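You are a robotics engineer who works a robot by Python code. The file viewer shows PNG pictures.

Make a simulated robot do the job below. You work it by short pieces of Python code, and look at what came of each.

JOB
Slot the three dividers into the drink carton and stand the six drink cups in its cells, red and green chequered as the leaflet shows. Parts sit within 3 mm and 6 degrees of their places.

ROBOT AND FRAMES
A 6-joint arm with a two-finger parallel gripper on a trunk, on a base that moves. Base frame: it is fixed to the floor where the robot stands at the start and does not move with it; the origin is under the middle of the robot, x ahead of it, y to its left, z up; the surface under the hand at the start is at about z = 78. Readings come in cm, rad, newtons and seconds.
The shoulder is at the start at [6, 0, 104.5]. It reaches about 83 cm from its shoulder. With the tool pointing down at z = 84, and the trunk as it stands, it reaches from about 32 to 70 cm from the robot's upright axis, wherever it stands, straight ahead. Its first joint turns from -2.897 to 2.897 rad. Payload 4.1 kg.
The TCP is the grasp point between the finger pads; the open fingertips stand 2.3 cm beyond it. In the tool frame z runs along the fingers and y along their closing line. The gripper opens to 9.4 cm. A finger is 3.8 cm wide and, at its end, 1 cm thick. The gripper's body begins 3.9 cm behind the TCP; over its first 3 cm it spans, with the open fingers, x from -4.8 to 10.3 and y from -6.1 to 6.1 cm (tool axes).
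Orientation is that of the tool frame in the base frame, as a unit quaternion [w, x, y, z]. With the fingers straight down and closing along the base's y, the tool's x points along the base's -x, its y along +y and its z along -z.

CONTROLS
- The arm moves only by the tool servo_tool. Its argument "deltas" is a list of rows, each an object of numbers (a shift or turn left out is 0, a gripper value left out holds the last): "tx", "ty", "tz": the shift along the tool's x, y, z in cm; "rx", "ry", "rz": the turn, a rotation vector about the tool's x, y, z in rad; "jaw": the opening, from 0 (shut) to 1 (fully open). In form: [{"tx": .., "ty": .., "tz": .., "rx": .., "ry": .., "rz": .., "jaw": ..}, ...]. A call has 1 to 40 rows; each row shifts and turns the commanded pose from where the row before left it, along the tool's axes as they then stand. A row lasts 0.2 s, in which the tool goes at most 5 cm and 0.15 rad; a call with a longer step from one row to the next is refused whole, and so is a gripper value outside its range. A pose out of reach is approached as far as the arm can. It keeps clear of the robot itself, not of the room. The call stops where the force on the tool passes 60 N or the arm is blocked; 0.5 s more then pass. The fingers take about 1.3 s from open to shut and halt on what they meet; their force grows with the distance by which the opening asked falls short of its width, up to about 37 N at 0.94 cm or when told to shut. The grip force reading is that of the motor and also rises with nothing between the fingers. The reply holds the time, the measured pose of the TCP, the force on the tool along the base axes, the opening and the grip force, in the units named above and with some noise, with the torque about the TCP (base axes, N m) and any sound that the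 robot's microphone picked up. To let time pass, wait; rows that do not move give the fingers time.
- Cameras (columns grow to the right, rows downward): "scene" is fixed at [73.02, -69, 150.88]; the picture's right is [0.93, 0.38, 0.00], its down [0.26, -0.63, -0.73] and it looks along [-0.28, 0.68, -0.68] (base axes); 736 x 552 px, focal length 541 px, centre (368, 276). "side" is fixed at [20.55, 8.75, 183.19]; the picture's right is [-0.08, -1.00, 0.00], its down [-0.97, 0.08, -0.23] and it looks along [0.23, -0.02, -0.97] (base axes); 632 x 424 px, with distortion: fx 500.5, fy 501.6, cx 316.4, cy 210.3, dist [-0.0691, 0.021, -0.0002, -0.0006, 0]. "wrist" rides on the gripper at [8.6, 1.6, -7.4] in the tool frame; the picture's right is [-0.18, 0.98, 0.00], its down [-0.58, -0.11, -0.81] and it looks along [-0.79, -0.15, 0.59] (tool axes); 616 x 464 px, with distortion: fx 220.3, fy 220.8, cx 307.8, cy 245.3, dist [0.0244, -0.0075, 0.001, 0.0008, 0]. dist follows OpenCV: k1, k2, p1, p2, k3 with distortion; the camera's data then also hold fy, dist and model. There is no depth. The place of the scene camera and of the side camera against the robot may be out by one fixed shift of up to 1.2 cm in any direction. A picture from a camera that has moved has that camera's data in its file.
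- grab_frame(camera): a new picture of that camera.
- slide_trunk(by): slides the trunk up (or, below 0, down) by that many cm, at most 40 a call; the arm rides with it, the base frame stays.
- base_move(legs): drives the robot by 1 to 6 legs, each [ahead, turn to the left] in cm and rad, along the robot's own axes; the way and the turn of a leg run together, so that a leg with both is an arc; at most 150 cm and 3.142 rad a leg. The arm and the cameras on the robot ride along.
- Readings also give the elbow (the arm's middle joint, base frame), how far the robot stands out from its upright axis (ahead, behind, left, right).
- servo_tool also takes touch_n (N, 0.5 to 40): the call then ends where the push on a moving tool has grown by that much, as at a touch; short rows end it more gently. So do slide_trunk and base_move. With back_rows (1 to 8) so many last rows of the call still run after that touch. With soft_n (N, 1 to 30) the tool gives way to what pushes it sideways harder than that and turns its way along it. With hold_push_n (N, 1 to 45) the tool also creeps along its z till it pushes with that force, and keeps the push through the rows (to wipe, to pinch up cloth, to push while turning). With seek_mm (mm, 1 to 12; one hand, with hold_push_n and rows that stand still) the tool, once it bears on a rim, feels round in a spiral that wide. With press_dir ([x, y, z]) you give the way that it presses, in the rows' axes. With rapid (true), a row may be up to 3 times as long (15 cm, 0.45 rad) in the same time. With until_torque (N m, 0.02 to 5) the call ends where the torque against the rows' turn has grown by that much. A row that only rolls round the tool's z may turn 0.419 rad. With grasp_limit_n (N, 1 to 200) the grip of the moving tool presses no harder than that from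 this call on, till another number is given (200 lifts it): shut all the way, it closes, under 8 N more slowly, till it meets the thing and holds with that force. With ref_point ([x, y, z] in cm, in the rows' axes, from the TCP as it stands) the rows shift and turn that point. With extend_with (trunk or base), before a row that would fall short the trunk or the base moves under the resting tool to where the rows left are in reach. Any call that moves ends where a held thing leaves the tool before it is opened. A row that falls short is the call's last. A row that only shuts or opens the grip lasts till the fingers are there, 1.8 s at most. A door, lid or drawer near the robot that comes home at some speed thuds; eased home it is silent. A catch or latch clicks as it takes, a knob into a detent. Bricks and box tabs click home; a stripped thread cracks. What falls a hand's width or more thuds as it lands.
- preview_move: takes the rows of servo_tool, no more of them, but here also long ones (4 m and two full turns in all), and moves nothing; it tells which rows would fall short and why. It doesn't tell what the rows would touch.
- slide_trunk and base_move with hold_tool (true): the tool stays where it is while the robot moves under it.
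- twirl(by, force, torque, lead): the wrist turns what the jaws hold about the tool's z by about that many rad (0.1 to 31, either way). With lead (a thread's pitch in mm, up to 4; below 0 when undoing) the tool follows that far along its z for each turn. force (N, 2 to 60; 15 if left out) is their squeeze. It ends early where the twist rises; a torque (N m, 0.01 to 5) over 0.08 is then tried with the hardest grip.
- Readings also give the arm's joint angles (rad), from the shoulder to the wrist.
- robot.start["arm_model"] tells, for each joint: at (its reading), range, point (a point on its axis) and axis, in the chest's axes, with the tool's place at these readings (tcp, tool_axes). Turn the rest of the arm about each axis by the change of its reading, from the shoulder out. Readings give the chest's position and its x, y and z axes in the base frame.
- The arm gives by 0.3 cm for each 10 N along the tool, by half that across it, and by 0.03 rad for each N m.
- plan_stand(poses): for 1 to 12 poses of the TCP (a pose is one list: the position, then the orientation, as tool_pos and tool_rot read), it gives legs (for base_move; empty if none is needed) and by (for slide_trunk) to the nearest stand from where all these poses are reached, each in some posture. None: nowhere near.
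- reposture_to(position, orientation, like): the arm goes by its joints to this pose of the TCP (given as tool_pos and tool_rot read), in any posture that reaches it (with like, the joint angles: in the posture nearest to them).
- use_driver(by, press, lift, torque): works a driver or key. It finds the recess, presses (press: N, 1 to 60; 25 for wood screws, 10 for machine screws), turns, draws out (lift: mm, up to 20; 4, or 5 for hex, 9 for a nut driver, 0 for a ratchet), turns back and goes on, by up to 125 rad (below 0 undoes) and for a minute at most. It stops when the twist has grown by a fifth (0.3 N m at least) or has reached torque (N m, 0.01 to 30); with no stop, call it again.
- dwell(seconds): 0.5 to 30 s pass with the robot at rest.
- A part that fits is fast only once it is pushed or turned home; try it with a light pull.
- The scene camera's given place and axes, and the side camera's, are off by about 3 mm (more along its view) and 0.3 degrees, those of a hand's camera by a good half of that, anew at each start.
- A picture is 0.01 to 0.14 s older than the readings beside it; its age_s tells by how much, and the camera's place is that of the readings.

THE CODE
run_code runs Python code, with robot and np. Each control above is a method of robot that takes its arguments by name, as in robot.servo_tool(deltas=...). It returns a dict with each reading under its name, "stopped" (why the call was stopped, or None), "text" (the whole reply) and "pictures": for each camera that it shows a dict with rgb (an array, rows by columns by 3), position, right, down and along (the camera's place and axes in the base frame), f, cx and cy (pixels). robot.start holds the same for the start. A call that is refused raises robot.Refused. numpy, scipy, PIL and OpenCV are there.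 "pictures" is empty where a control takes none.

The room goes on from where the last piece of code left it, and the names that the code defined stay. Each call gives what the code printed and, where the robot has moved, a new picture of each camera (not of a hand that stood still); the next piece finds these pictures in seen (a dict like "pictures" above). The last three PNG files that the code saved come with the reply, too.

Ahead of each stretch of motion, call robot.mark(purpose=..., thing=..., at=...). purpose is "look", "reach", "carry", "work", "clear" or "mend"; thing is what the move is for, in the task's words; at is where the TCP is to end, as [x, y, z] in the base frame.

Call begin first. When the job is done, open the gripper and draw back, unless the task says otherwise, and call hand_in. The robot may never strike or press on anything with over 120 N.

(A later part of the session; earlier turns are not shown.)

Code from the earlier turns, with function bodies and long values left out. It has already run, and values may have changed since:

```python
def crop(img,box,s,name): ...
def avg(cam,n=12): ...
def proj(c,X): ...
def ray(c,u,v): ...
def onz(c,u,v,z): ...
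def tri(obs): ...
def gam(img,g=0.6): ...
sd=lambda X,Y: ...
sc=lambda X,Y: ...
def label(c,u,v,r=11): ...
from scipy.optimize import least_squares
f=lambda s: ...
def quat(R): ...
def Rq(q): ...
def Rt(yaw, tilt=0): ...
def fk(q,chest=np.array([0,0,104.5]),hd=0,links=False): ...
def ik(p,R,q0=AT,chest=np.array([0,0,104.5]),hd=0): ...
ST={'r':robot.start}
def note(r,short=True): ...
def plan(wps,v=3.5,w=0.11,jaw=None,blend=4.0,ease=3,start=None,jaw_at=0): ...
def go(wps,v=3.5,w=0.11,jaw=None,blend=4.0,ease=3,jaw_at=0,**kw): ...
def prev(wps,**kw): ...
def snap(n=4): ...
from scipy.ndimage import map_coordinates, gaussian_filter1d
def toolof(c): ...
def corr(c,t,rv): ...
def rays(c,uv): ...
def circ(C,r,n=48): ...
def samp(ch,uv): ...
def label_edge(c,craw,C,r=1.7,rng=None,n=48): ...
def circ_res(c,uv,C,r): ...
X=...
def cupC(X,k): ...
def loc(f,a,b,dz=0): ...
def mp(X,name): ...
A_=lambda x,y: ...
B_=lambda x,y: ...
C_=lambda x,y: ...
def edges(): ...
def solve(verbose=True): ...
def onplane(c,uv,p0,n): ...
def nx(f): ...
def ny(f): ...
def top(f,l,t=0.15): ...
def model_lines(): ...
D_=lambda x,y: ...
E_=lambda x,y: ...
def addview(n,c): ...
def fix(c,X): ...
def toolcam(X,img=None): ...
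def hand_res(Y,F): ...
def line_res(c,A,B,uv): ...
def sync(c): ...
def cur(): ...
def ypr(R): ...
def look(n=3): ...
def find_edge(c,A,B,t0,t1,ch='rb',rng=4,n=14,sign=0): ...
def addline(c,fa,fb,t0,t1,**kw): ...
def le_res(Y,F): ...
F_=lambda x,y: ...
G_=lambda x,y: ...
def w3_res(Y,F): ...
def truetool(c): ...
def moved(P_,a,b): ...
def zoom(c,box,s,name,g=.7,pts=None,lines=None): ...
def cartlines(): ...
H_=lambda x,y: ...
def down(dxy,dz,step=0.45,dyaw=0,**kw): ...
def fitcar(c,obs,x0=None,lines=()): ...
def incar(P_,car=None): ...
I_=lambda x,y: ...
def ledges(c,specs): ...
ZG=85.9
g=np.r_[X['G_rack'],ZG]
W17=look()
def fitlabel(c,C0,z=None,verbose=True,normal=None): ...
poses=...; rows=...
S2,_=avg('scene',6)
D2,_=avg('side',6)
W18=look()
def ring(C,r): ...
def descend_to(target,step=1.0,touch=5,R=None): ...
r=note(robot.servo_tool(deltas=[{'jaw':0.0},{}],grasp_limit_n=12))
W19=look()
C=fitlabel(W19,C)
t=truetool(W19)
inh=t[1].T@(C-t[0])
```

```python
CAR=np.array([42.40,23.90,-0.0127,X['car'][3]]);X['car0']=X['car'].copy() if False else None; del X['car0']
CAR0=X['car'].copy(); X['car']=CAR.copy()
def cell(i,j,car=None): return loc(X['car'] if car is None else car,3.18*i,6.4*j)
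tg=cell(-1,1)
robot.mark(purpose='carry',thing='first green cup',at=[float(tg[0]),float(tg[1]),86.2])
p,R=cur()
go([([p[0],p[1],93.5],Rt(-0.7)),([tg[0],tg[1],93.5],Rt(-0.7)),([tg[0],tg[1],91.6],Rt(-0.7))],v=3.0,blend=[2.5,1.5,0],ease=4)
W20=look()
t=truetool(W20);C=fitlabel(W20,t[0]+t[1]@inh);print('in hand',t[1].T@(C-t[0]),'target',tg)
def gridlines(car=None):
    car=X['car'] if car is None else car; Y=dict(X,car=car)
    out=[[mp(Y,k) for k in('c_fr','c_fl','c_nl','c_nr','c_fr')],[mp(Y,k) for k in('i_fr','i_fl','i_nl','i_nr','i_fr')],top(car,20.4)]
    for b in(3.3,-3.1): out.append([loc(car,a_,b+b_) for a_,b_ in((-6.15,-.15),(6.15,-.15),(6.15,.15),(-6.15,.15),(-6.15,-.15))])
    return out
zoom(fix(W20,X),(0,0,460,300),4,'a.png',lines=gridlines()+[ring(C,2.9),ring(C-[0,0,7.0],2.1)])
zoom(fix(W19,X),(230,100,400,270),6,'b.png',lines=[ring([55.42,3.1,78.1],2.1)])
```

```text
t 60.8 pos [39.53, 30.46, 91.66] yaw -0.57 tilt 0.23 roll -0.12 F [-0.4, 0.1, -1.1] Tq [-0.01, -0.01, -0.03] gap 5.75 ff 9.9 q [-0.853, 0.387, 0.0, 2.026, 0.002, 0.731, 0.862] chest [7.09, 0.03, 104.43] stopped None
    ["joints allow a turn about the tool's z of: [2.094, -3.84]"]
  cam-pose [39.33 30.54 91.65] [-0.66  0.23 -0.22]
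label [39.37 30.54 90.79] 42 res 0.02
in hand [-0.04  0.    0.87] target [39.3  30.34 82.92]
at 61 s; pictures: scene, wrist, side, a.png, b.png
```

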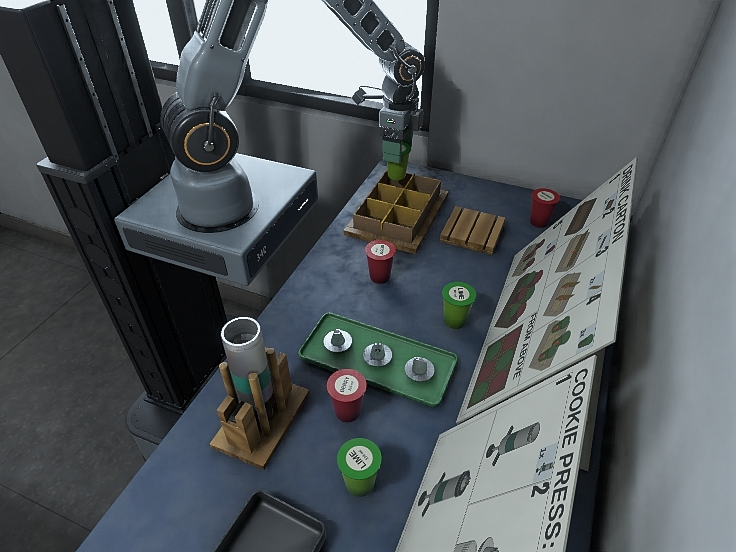

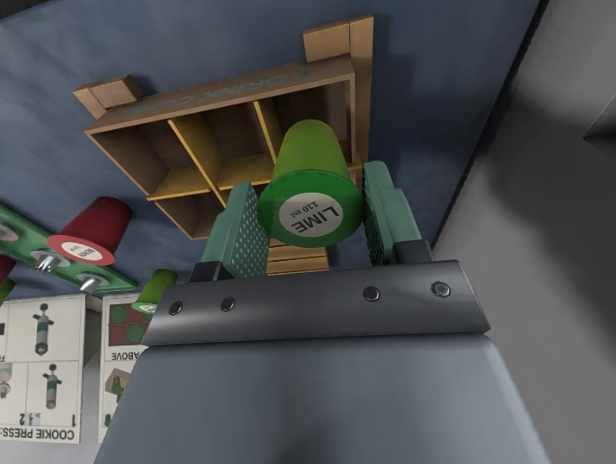

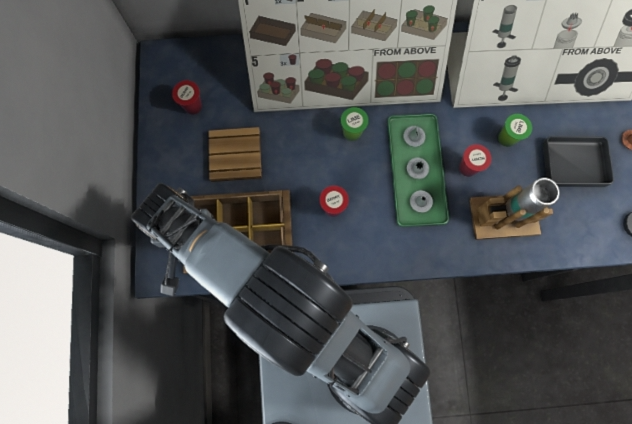

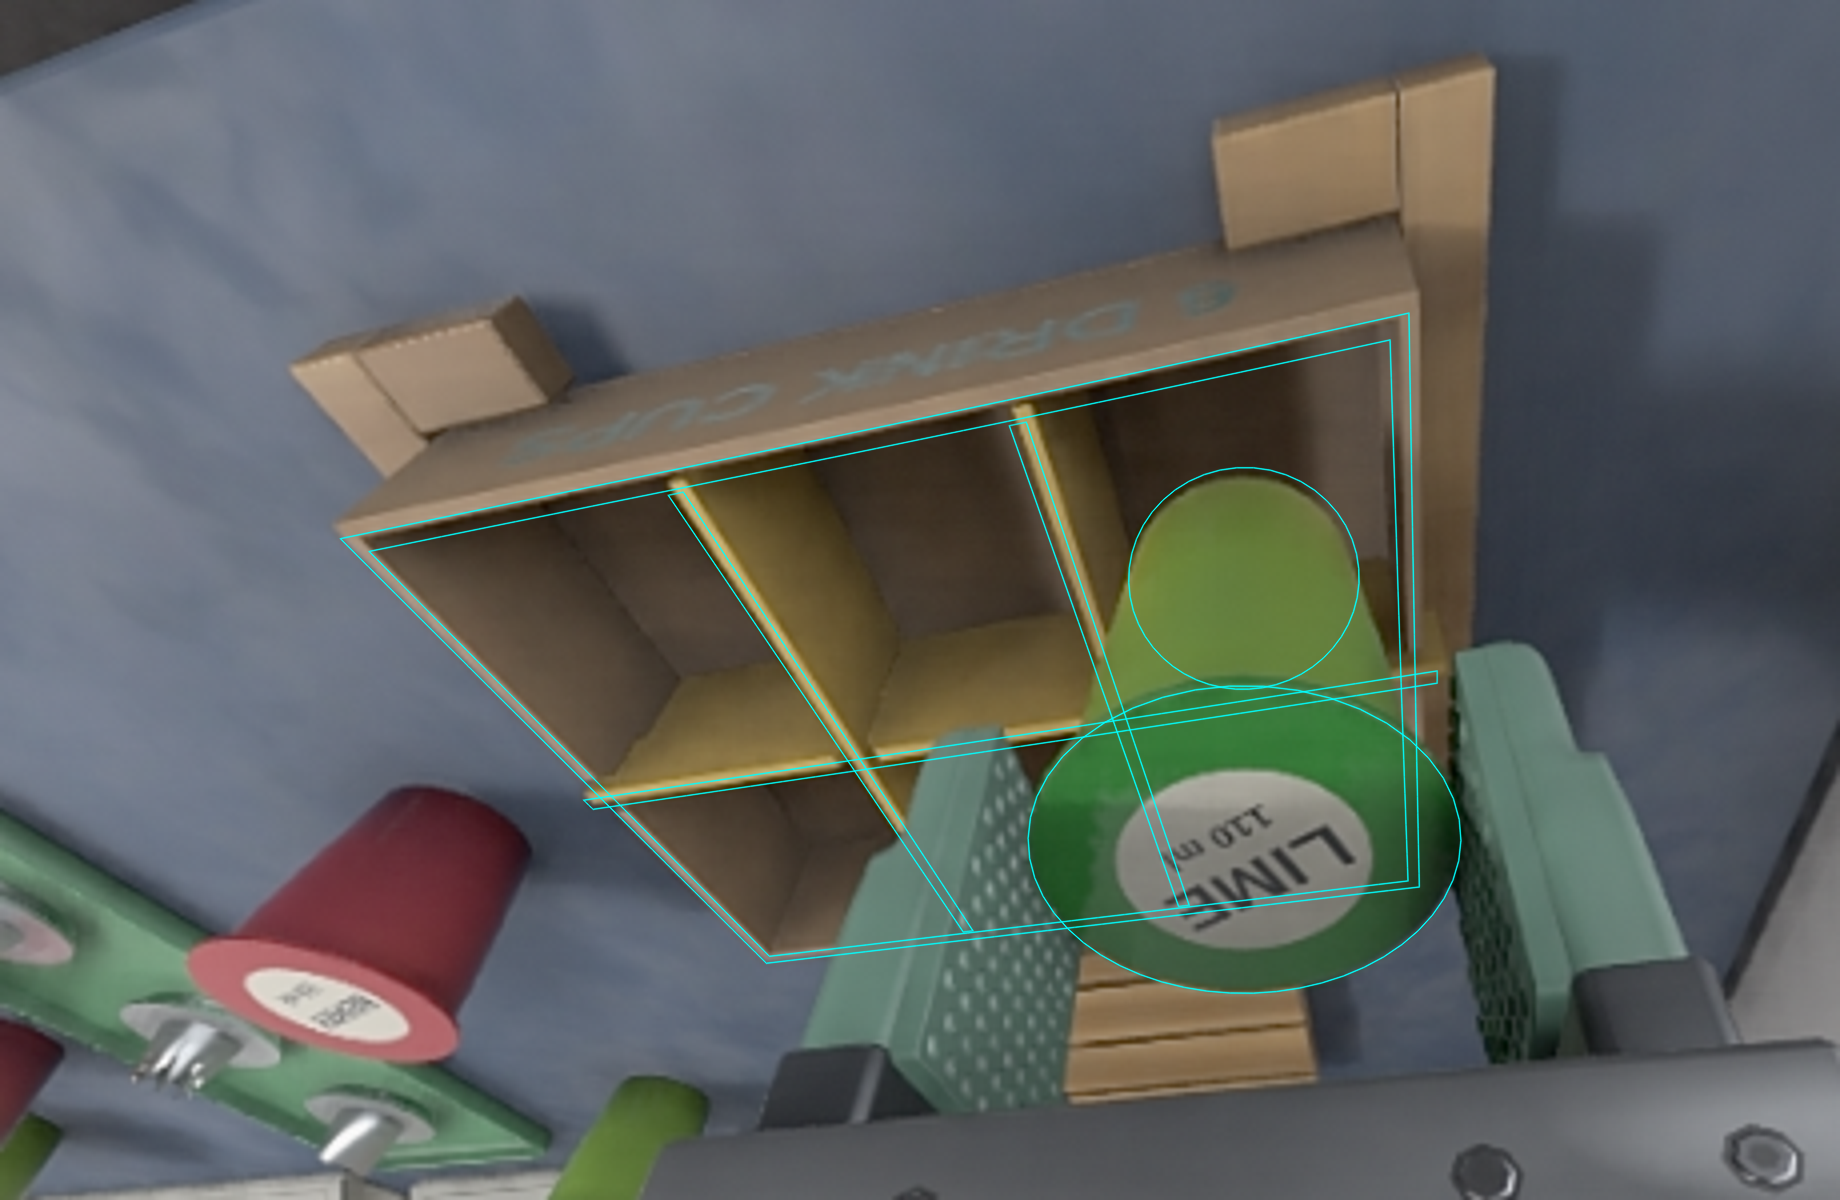

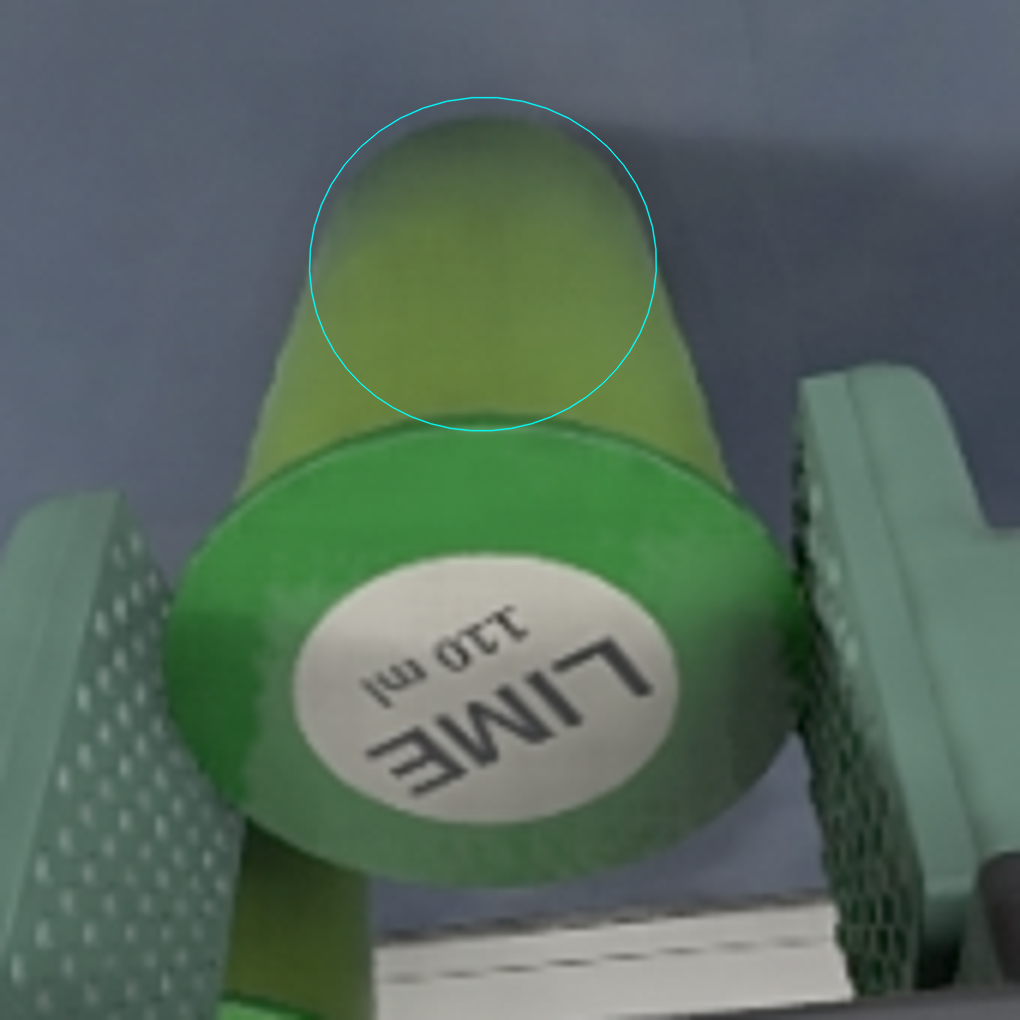

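```python
J_=lambda x,y:(x/4,y/4)
obs20=[('c_nl',J_(1419,288)),('c_nr',J_(332,527)),('c_fr',J_(765,960)),('i_nl',J_(1398,317)),('i_nr',J_(362,538)),((0,-10.07),J_(587,796)),((0,10.34),J_(1447,668))]
car20=fitcar(W20,obs20)
print('cup in carton',incar(C,car20))
w=fix(W20,X)
for uv in[(1022,405),(677,482),(1098,650),(900,825)]: print(incar(onplane(w,J_(*uv),[0,0,car20[3]],np.array([0,0,1.])),car20))
zoom(w,(0,0,460,300),4,'a.png',lines=gridlines(car20))
S2,_=avg('scene',6)
zoom(fix(S2,X),(335,130,475,260),9,'c.png',g=.6,lines=gridlines()[:1]+[ring(C,2.9),ring(C-[0,0,7.0],1.9)])
```

```text
car [42.14, 24.0339, -0.0112, 0.0344] [-0.5  0.5 -0.1 -0.4  0.1 -0.3 -0.1  0.2 -0.3  0.1  0.6  0.2  0.9 -0.9]
cup in carton [-2.84  6.48  7.83]
[-6.15  3.36  0.  ]
[-6.08 -3.04  0.  ]
[-1.65  3.23  0.  ]
[ 2.16 -3.14  0.  ]
at 61 s; pictures: a.png, c.png
```

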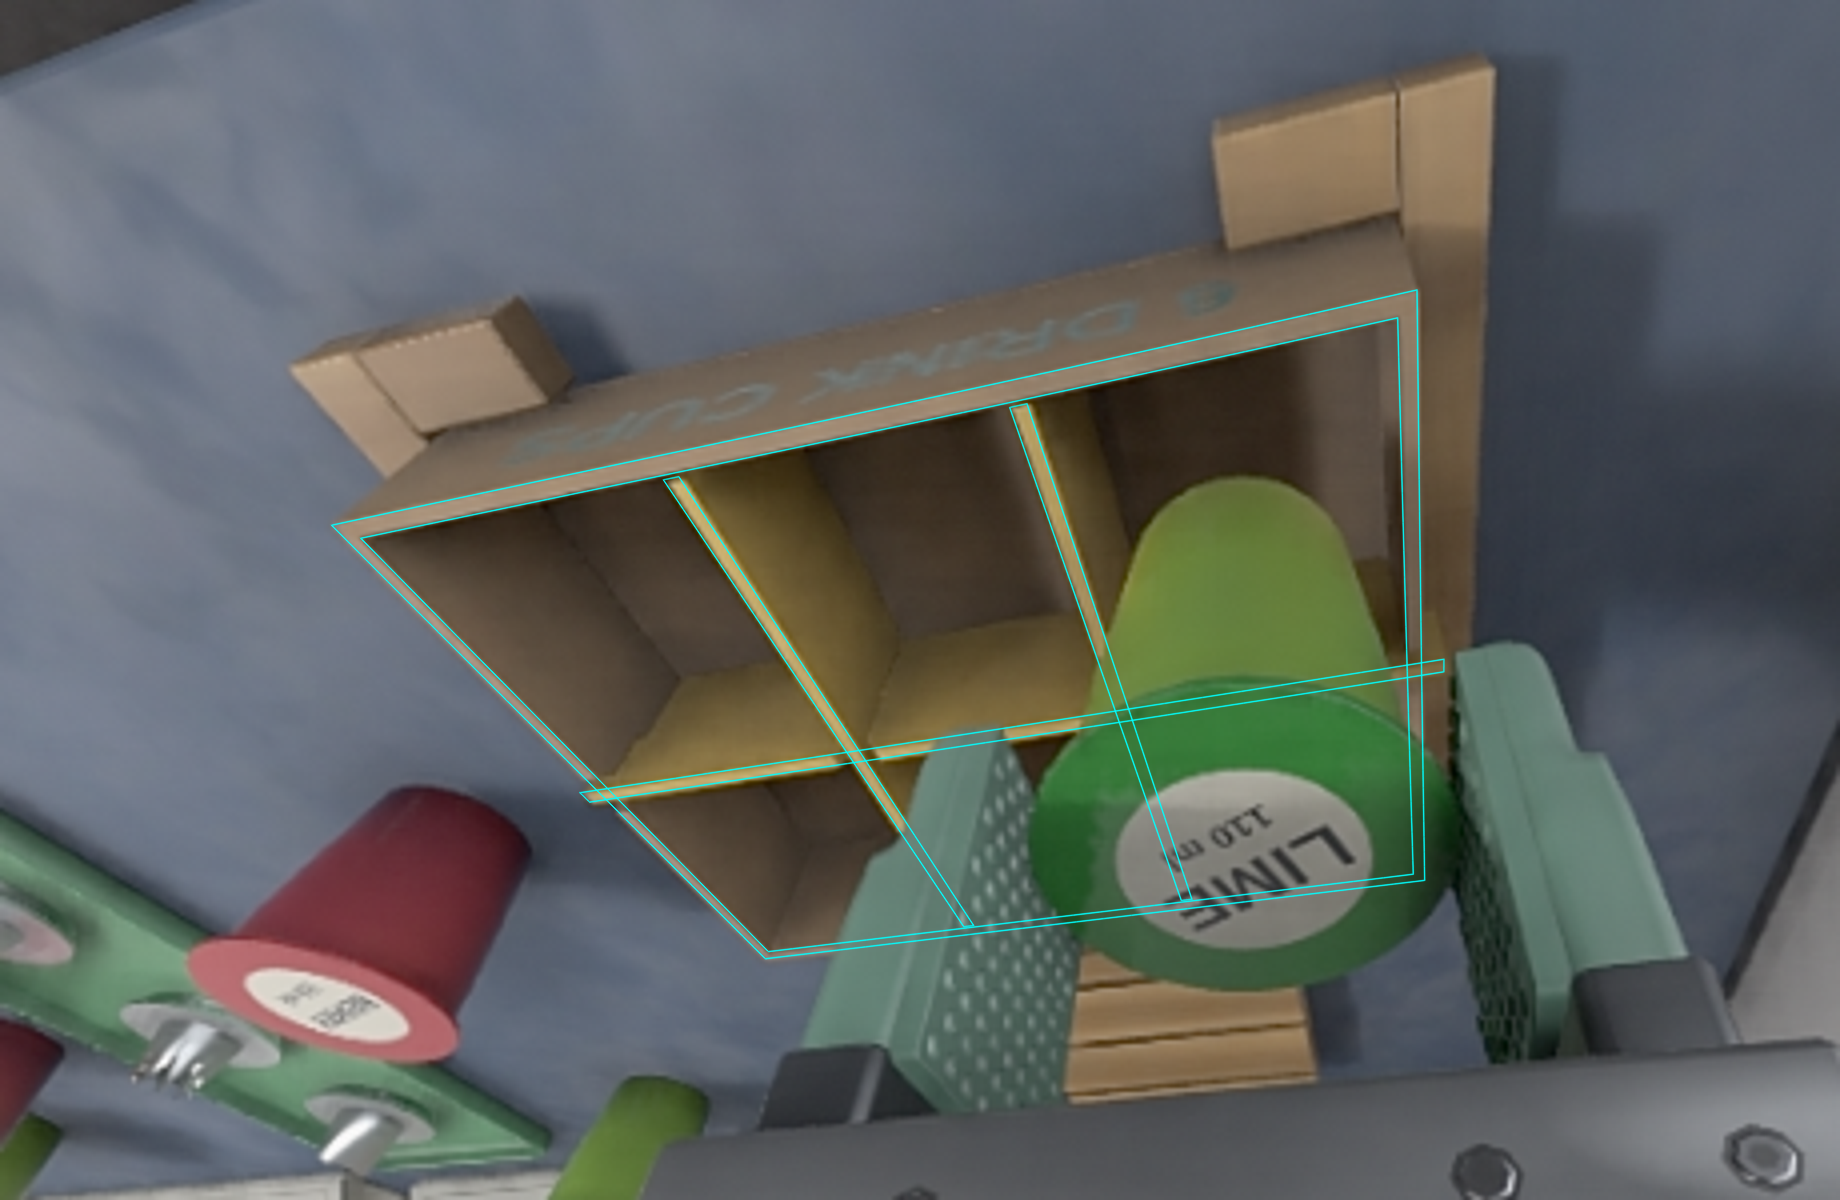

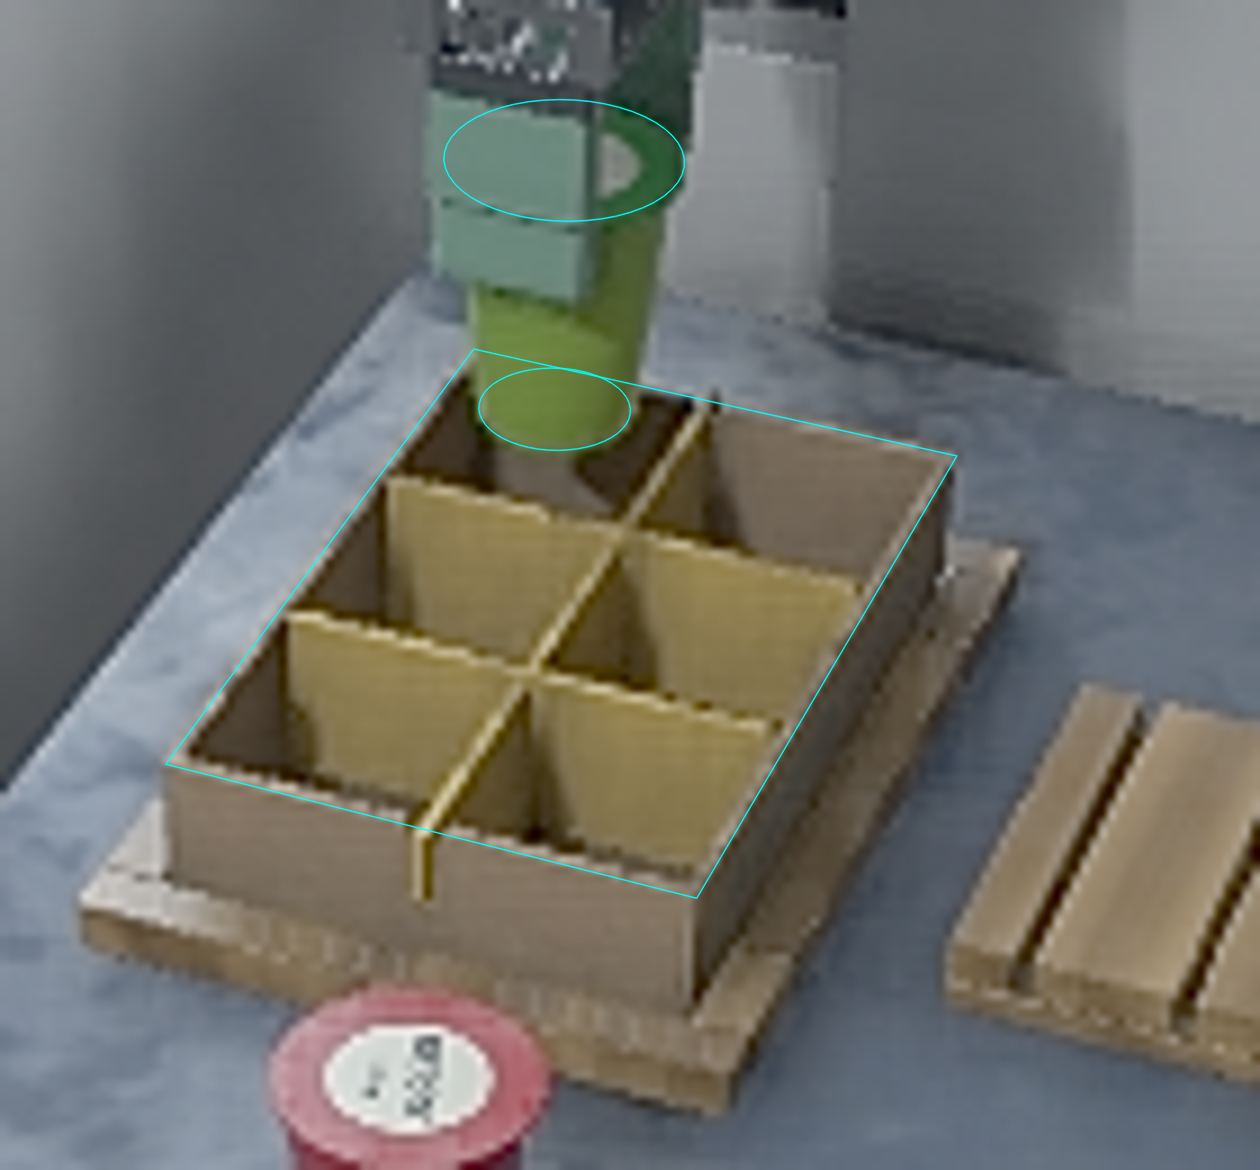

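```python
PLACED={}
def occluded(c,P_,cupsC,gap):
    cf=fix(c,X); o=cf['position']; S_=o+(P_-o)*np.linspace(0.03,0.985,120)[:,None]
    for Cc in cupsC:
        h=Cc[2]-S_[:,2]; rr=np.hypot(*(S_[:,:2]-Cc[:2]).T)
        if np.any((h>-0.25)&(h<7.2)&(rr<np.where(h<0.5,3.15,2.85-0.1*h))): return True
    if c['rgb'].shape[1]==616:
        p,R=truetool(c); Lc=(S_-p)@R; ay=np.abs(Lc[:,1])
        if np.any((np.abs(Lc[:,0])<2.25)&(Lc[:,2]<2.6)&(ay>gap/2-.3)&(ay<gap/2+1.9)): return True
        if np.any((np.abs(Lc[:,0])<2.9)&(Lc[:,2]<-3.5)&(ay<6.3)): return True
    return False
def autocar(c,cupsC,car=None,verbose=True,zs=0.15):
    car=(X['car'] if car is None else car).copy(); cf=fix(c,X); I=c['fl'][...,0]; L,Wd,t=X['cdim']; gap=c.get('gap',0)
    a,b=Wd/2-t/2,L/2-t/2
    S=[((s*a,y),(1,0),1) for s in(-1,1) for y in np.arange(-9,9.1,.5) if abs(abs(y)-3.2)>.5]+[((x,s*b),(0,1),1) for s in(-1,1) for x in np.arange(-5.8,5.9,.4) if abs(x)>.9]+[((0,y),(1,0),.6) for y in np.arange(-9,9.1,.5) if abs(abs(y)-3.2)>.9]
    S=[s for s in S if not occluded(c,loc(car,*s[0]),cupsC,gap)]
    for rng in(7,3,2):
        M=[]
        for (x,y),(dx,dy),wt in S:
            P_=loc(car,x,y); d=P_-cf['position']
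            if d@cf['along']/np.linalg.norm(d)<0.45: continue
            u=proj(cf,[P_,loc(car,x+dy*.01,y+dx*.01),loc(car,x+dx*t/2,y+dy*t/2)])
            if not(9<u[0,0]<I.shape[1]-9 and 9<u[0,1]<I.shape[0]-9): continue
            tg_=u[1]-u[0];tg_/=np.linalg.norm(tg_);nn=np.array([-tg_[1],tg_[0]]);hw=abs((u[2]-u[0])@nn)
            if hw<0.7: continue
            s=np.arange(-rng-hw-2,rng+hw+2,.1); v=np.mean([samp1(I,u[0]+s[:,None]*nn+k*tg_) for k in(-1,0,1)],0); g_=gaussian_filter1d(v,5,order=1)*10
            ds=np.arange(-rng,rng,.05); g1=np.interp(ds-hw,s,g_); g2=-np.interp(ds+hw,s,g_); sc_=np.sqrt(np.clip(g1,0,None)*np.clip(g2,0,None)); k=np.argmax(sc_)
            if sc_[k]>3 and 0<k<len(ds)-1: M.append((x,y,u[0]+ds[k]*nn,nn,wt))
        def res(v):
            uv=proj(cf,[loc(v,x,y) for x,y,_,_,_ in M])
            return np.r_[[((q-m[2])@m[3])*m[4]/0.4 for q,m in zip(uv,M)],(v[3]-X['car'][3])/zs*2,(v[:2]-X['car'][:2])/0.5,(v[2]-X['car'][2])/0.005]
        s=least_squares(res,car,loss='cauchy');car=s.x
    sd_=np.sqrt(np.diag(np.linalg.inv(s.jac.T@s.jac)))
    if verbose: print('car',np.round(car,4).tolist(),'n',len(M),'res',round(float(np.median(np.abs(s.fun)))*.4,2),'sd',np.round(sd_,3).tolist())
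    return car
def samp1(ch,uv): return map_coordinates(ch,[uv[...,1]-.5,uv[...,0]-.5],order=1,mode='nearest')
_look=look
def look(n=3):
    c=_look(n); c['gap']=ST['r']['finger_gap']; return c
W20['gap']=5.75
c20=autocar(W20,[C]); rel=incar(C,c20); print(rel)
want=np.array([-3.18,6.42]); d=want-rel[:2]
p,R=cur()
r=descend_to([p[0]+d[0],p[1]+d[1],p[2]-(rel[2]-2.5-0.6)],step=0.9,touch=4)
W21=look()
t=truetool(W21);C=fitlabel(W21,t[0]+t[1]@inh);print('in hand',t[1].T@(C-t[0]))
c21=autocar(W21,[C]); rel=incar(C,c21); print(rel)
zoom(fix(W21,X),(0,0,460,300),4,'a.png',lines=gridlines(c21)+[ring(C,2.9)])
```

```text
car [42.1219, 24.0496, -0.0116, 82.9919] n 82 res 0.06 sd [0.005, 0.008, 0.001, 0.011]
[-2.83  6.46  7.79]
t 63.1 pos [39.09, 30.47, 86.9] yaw -0.46 tilt 0.23 roll -0.12 F [0.3, 0.6, -1.2] Tq [-0.01, 0.0, 0.01] gap 5.75 ff 10.3 q [-0.862, 0.492, 0.0, 2.047, 0.003, 0.606, 0.871] chest [7.08, 0.03, 104.43] stopped None
    ["joints allow a turn about the tool's z of: [2.094, -3.84]"]
  cam-pose [39.1  30.47 86.82] [-0.69  0.18 -0.11]
label [39.14 30.47 85.95] 39 res 0.02
in hand [-0.04  0.    0.87]
car [42.3363, 23.9596, -0.0131, 82.7991] n 71 res 0.05 sd [0.006, 0.012, 0.001, 0.01]
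[-3.28  6.47  3.15]
at 63 s; pictures: scene, wrist, side, a.png
```

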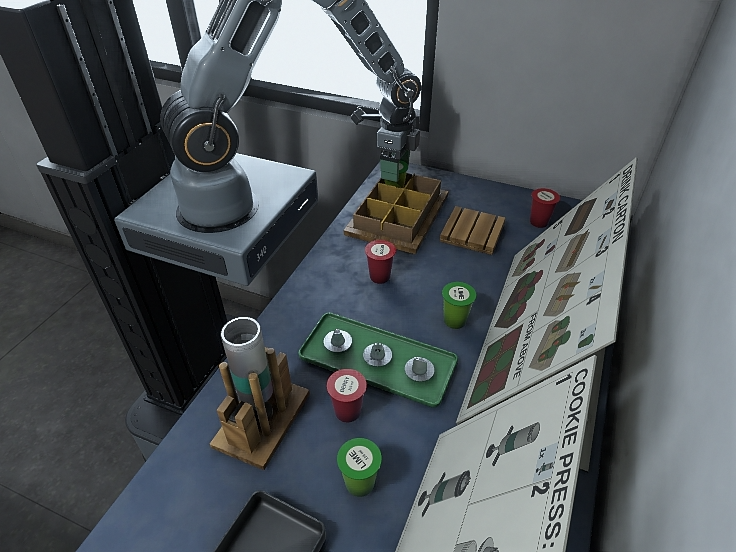

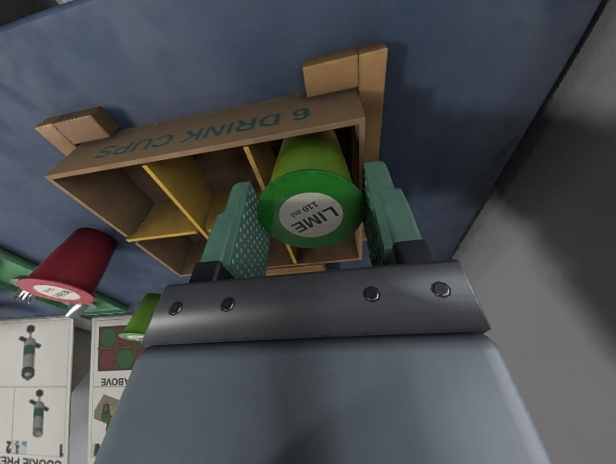

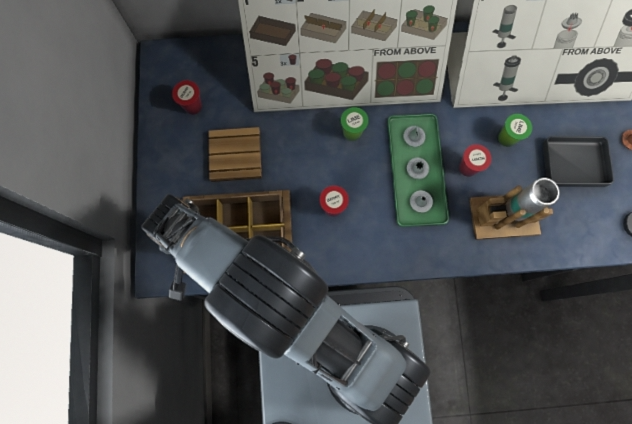

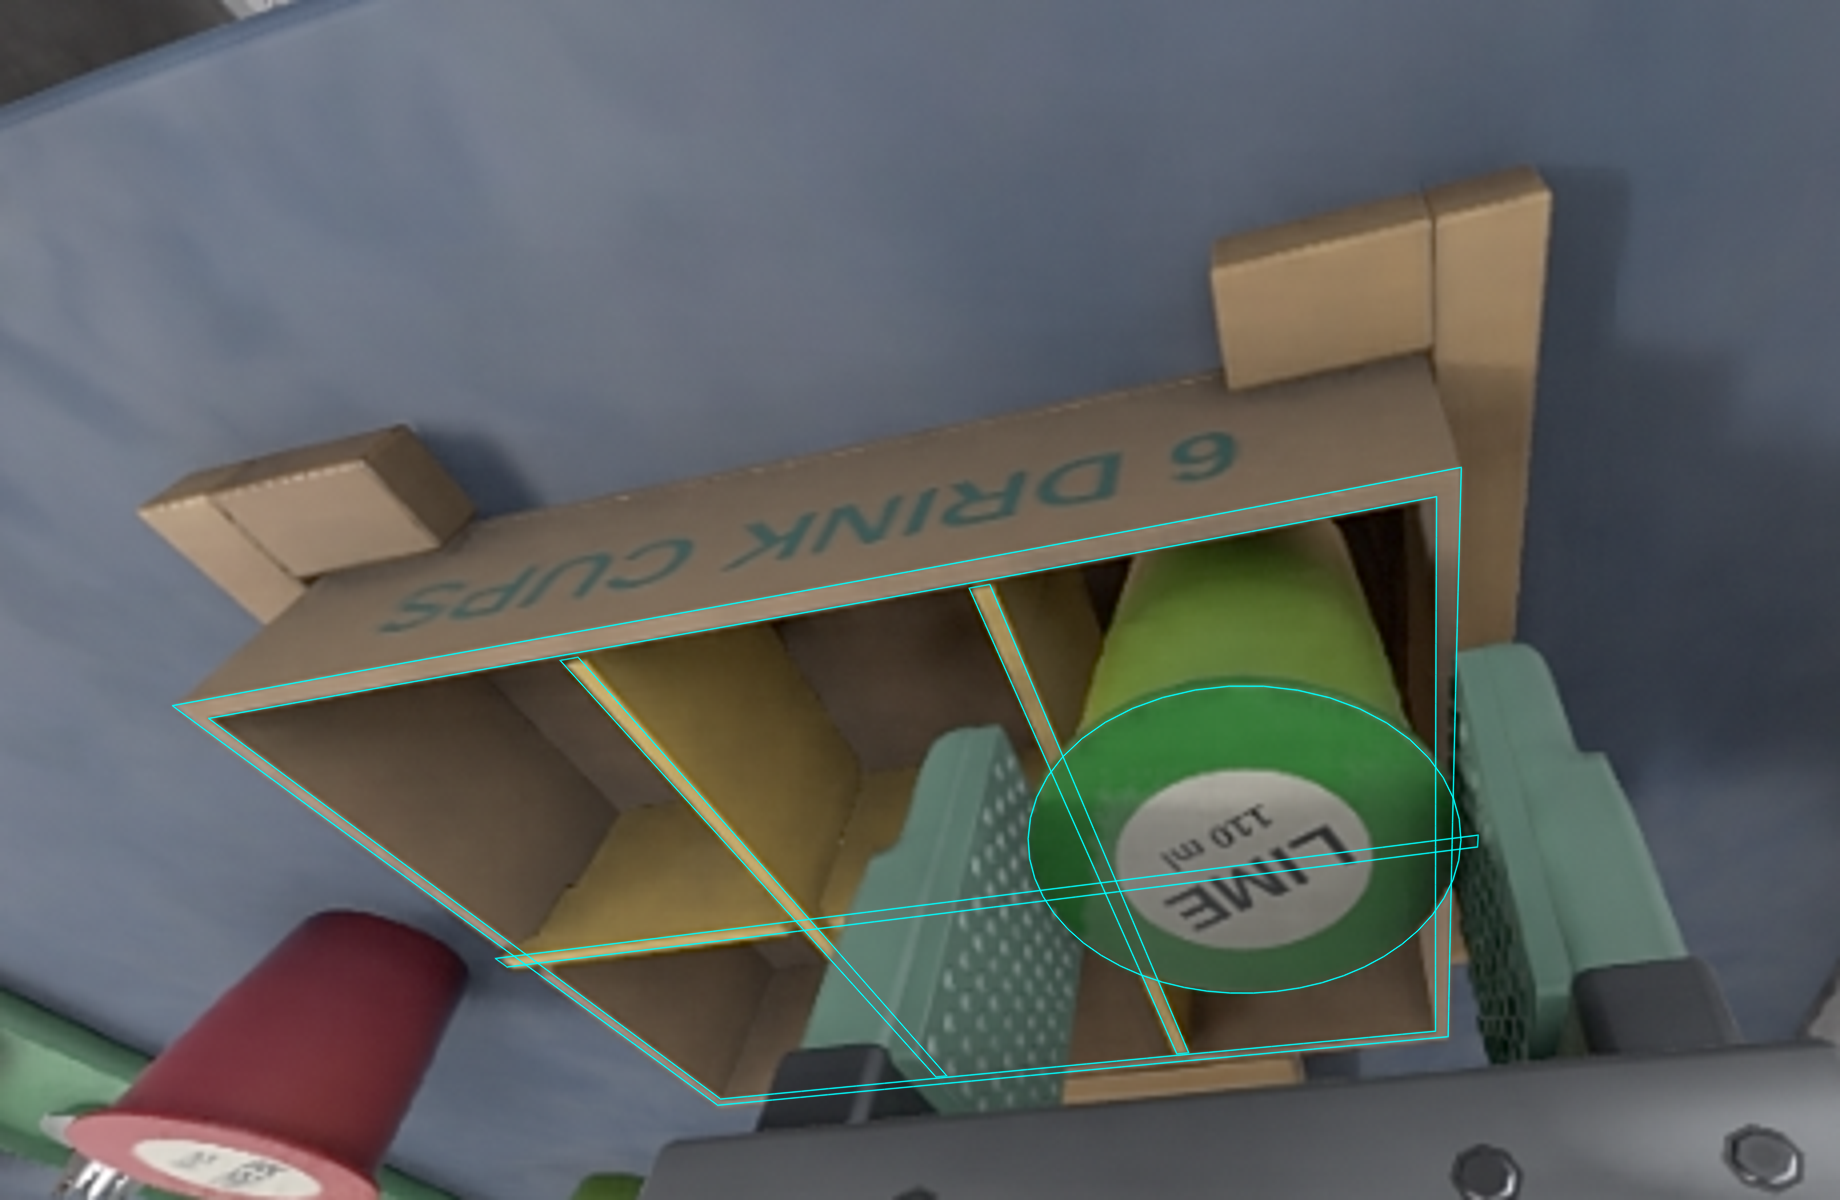

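```python
def setdown(dxy,dz=1.0,touch=3):
    p,R=cur(); rows=[dict(zip(('tx','ty','tz'),[float(x) for x in R.T@np.r_[dxy,-0.15]]))]
    for i in range(int(round((dz-0.15)/0.18))): rows.append(dict(zip(('tx','ty','tz'),[float(x) for x in R.T@np.r_[0,0,-0.18]])))
    return note(robot.servo_tool(deltas=rows,touch_n=touch))
r=setdown([0.12,-0.05],1.05)
W22=look()
t=truetool(W22);C=fitlabel(W22,t[0]+t[1]@inh);print('in hand',t[1].T@(C-t[0]))
c22=autocar(W22,[C]); rel=incar(C,c22); print(rel)
```

```text
t 64.8 pos [39.2, 30.22, 86.31] yaw -0.57 tilt 0.23 roll -0.12 F [-0.4, 0.8, -0.9] Tq [0.01, 0.0, 0.01] gap 5.75 ff 9.8 q [-0.853, 0.508, 0.0, 2.051, 0.003, 0.586, 0.862] chest [7.09, 0.03, 104.43] stopped stopped in row 6: the force on the tool changed by as much as was asked; the commanded pose now lies on the row's line, as far along as the tool got
    ["joints allow a turn about the tool's z of: [2.094, -3.84]", "stopped in row 6: the force on the tool changed by as much as was asked; the commanded pose now lies on the row's line, as far along as the tool got"]
  cam-pose [39.3  30.21 86.28] [-0.58  0.08 -0.1 ]
label [39.34 30.21 85.43] 43 res 0.01
in hand [-0.04  0.01  0.85]
car [42.3835, 23.9791, -0.0114, 82.9561] n 67 res 0.1 sd [0.006, 0.013, 0.001, 0.01]
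[-3.12  6.2   2.47]
at 65 s; pictures: scene, wrist, side
```

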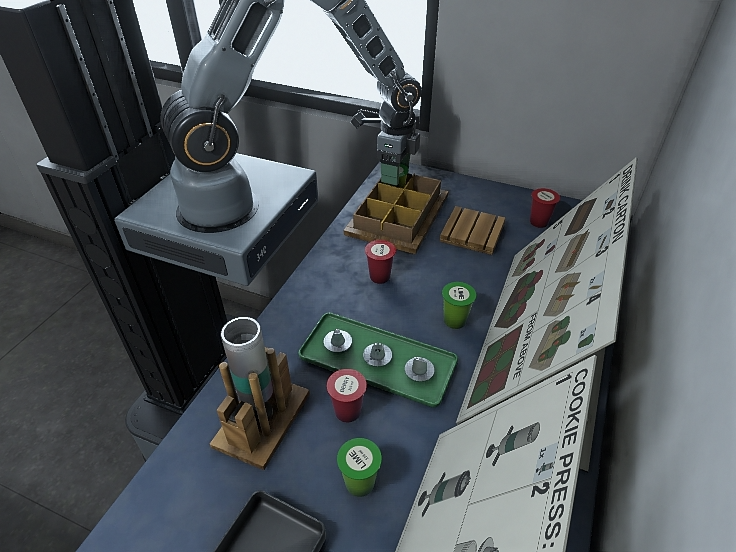

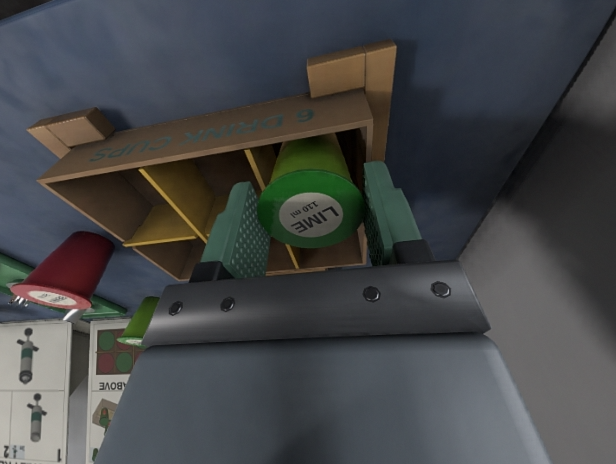

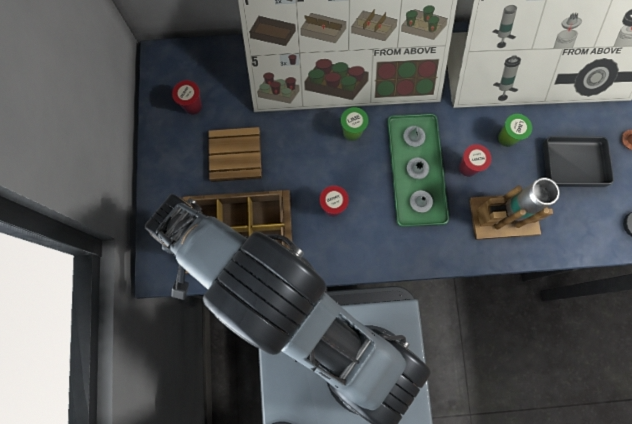

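```python
def nudge(d,extra=1):
    p,R=cur(); return note(robot.servo_tool(deltas=[dict(zip(('tx','ty','tz'),[float(x) for x in R.T@np.array(d,float)]))]+[{}]*extra))
nudge([-0.02,0.13,0.03])
W22=look()
t=truetool(W22);C=fitlabel(W22,t[0]+t[1]@inh);print('in hand',t[1].T@(C-t[0]))
c22=autocar(W22,[C]); rel=incar(C,c22); print(rel)
```

```text
t 65.5 pos [39.06, 30.29, 86.24] yaw -0.46 tilt 0.23 roll -0.12 F [-0.7, 0.2, -0.9] Tq [0.01, -0.01, -0.01] gap 5.75 ff 10.1 q [-0.859, 0.51, 0.0, 2.047, 0.003, 0.588, 0.866] chest [7.09, 0.03, 104.43] stopped None
    ["joints allow a turn about the tool's z of: [2.094, -3.84]"]
  cam-pose [39.13 30.38 86.37] [-0.63  0.23 -0.17]
label [39.16 30.38 85.51] 39 res 0.01
in hand [-0.04  0.01  0.86]
car [42.2368, 23.9664, -0.0116, 83.0384] n 66 res 0.05 sd [0.006, 0.014, 0.001, 0.01]
[-3.15  6.38  2.47]
at 66 s; pictures: scene, wrist, side
```

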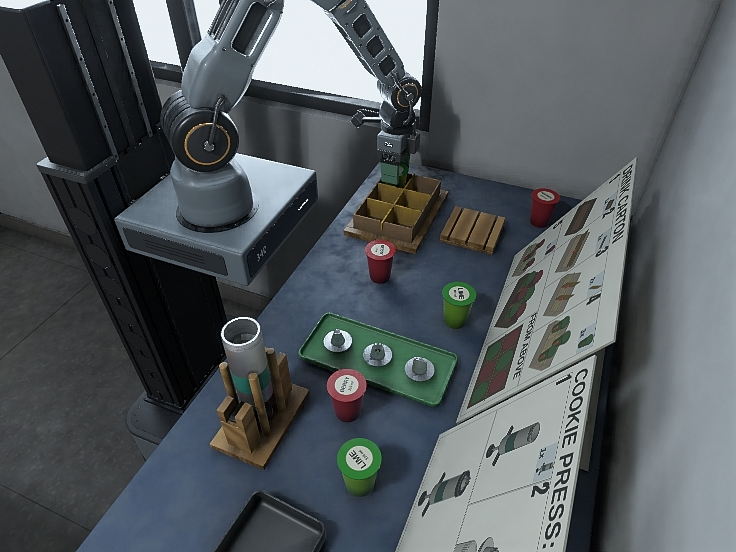

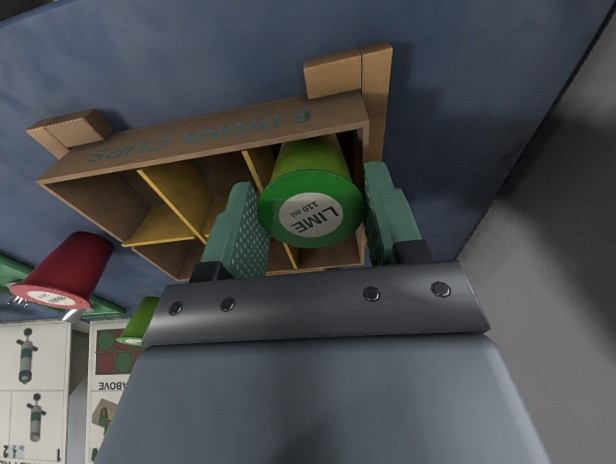

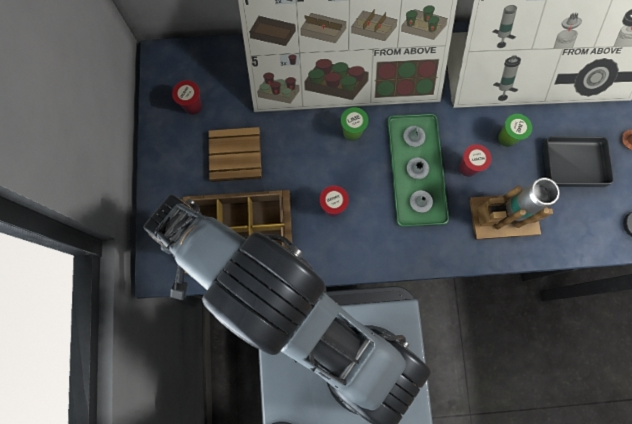

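```python
robot.mark(purpose='clear',thing='first green cup',at=[39.2,30.35,91])
note(robot.servo_tool(deltas=[{'jaw':0.85}]))
W23=look()
C=fitlabel(W23,C); c23=autocar(W23,[C]); rel=incar(C,c23); print('released',rel)
X['car']=np.array([42.32,23.95,-0.012,82.92]); PLACED['g1']=loc(X['car'],*rel)
g=cupC(X,'G_leaf')
robot.mark(purpose='reach',thing='second green cup',at=[float(g[0]),float(g[1]),ZG])
p,R=cur()
go([([p[0],p[1],92],Rt(-0.7)),([g[0],g[1],92],Rt(-0.7)),([g[0],g[1],89.0],Rt(-0.7))],v=3.6,blend=[2.0,2.5,0])
W24=look()
C=fitlabel(W24,g)
zoom(fix(W24,X),(130,0,616,300),2,'a.png',lines=[ring(C,2.9)])
```

```text
t 66.5 pos [39.06, 30.3, 86.23] yaw -0.46 tilt 0.23 roll -0.12 F [-0.1, -0.9, 0.3] Tq [0.01, -0.02, -0.02] gap 7.98 ff 0.0 q [-0.859, 0.51, 0.0, 2.046, 0.003, 0.588, 0.866] chest [7.08, 0.03, 104.43] stopped None
    ['mean force: [-0.06, -0.02, -0.57]', "joints allow a turn about the tool's z of: [2.094, -3.84]"]
  cam-pose [39.14 30.39 86.36] [-0.63  0.22 -0.17]
label [39.15 30.37 85.49] 36 res 0.0
car [42.2449, 23.9548, -0.0116, 83.0402] n 73 res 0.05 sd [0.006, 0.007, 0.001, 0.008]
released [-3.17  6.37  2.45]
t 70.3 pos [62.62, -2.35, 89.02] yaw -0.57 tilt -0.34 roll 0.12 F [-0.7, 0.1, -0.7] Tq [0.01, 0.02, -0.01] gap 7.98 ff 0.0 q [0.051, 0.668, 0.0, 1.641, 0.003, 0.826, -0.042] chest [7.09, 0.02, 104.43] stopped None
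    ["joints allow a turn about the tool's z of: [2.967, -2.967]"]
  cam-pose [62.66 -2.28 89.04] [-0.5  -0.29  0.11]
label [62.76 -2.31 85.05] 29 res 0.03
at 70 s; pictures: scene, wrist, side, a.png
```

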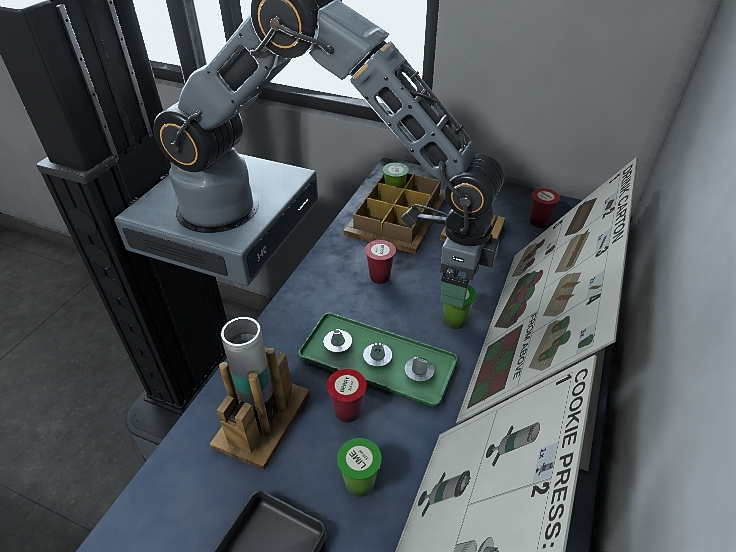

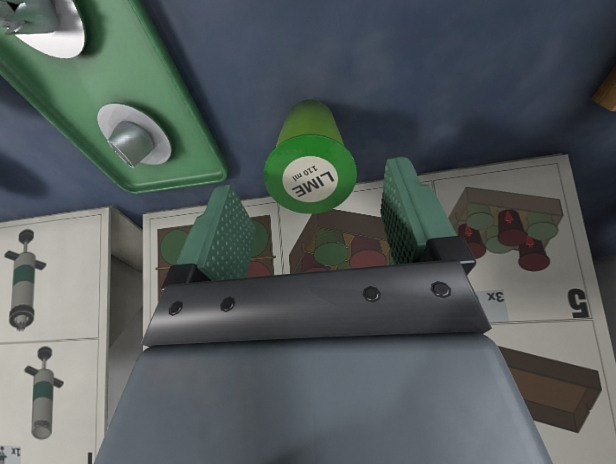

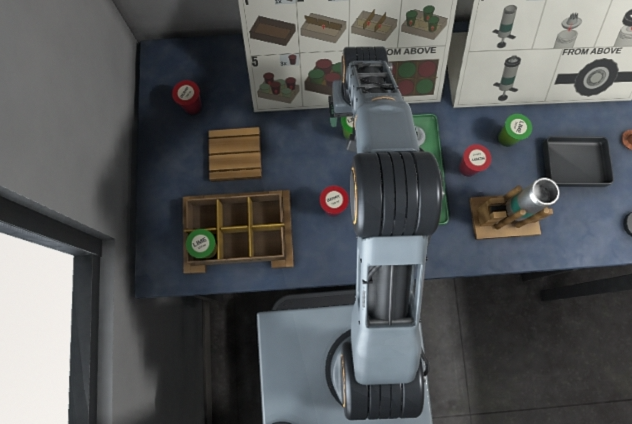

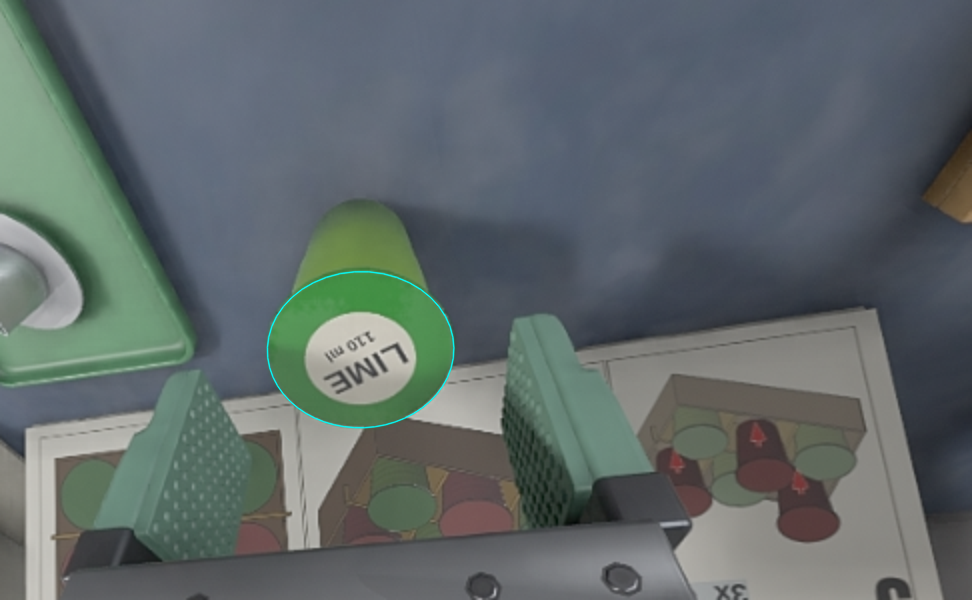

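```python
def grip(C,target,force=12):
    r=descend_to(target)
    assert r['stopped'] is None
    r=note(robot.servo_tool(deltas=[{'jaw':0.0},{}],grasp_limit_n=force))
    W=look(); C=fitlabel(W,C); t=truetool(W); inh=t[1].T@(C-t[0]); print('in hand',inh)
    assert 5.5<r['finger_gap']<5.95
    return W,inh
def measure(inh):
    W=look(); t=truetool(W);C=fitlabel(W,t[0]+t[1]@inh,verbose=False);print('  in hand',t[1].T@(C-t[0]))
    c=autocar(W,[C]+list(PLACED.values())); rel=incar(C,c); print('  REL',rel)
    return W,C,c,rel
W25,inh=grip(C,[C[0],C[1],C[2]+0.85])
tg=cell(1,0)
robot.mark(purpose='carry',thing='second green cup',at=[float(tg[0]),float(tg[1]),86.2])
p,R=cur()
go([([p[0],p[1],93.5],Rt(-0.7)),([tg[0],tg[1],93.5],Rt(-0.7)),([tg[0],tg[1],91.6],Rt(-0.7))],v=3.0,blend=[2.5,1.5,0],ease=4)
W26,C,c,rel=measure(inh)
zoom(fix(W26,X),(60,0,520,300),3,'a.png',lines=gridlines(c)+[ring(C,2.9)])
```

```text
t 72.0 pos [62.8, -2.46, 85.72] yaw -0.57 tilt -0.34 roll 0.12 F [-0.8, -0.2, -0.8] Tq [0.0, -0.01, -0.02] gap 7.98 ff 0.1 q [0.052, 0.74, 0.0, 1.632, 0.003, 0.764, -0.044] chest [7.09, 0.02, 104.43] stopped None
    ["joints allow a turn about the tool's z of: [2.967, -2.967]"]
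t 74.5 pos [62.8, -2.45, 85.75] yaw -0.92 tilt -0.34 roll 0.12 F [0.6, -0.5, 0.1] Tq [-0.02, -0.01, -0.02] gap 5.71 ff 10.5 q [0.051, 0.74, 0.0, 1.632, 0.002, 0.764, -0.035] chest [7.09, 0.02, 104.43] stopped None
    ['mean force: [-0.09, -0.17, 0.08]', "joints allow a turn about the tool's z of: [2.967, -2.967]"]
  cam-pose [62.88 -2.48 85.73] [-0.98 -0.2   0.06]
label [62.69 -2.47 85.06] 18 res 0.02
in hand [0.19 0.01 0.66]
t 78.3 pos [45.39, 23.99, 91.68] yaw -0.46 tilt 0.11 roll -0.12 F [-0.6, -0.4, -0.2] Tq [-0.02, -0.02, 0.02] gap 5.71 ff 10.1 q [-0.634, 0.384, 0.0, 2.025, 0.0, 0.737, 0.642] chest [7.1, 0.03, 104.43] stopped None
    ["joints allow a turn about the tool's z of: [2.269, -3.665]"]
  cam-pose [45.44 23.92 91.78] [-0.44  0.18 -0.16]
  in hand [0.21 0.02 0.63]
car [42.2801, 23.9647, -0.012, 82.8886] n 62 res 0.01 sd [0.009, 0.005, 0.001, 0.009]
  REL [2.96 0.01 8.26]
at 78 s; pictures: scene, wrist, side, a.png
```

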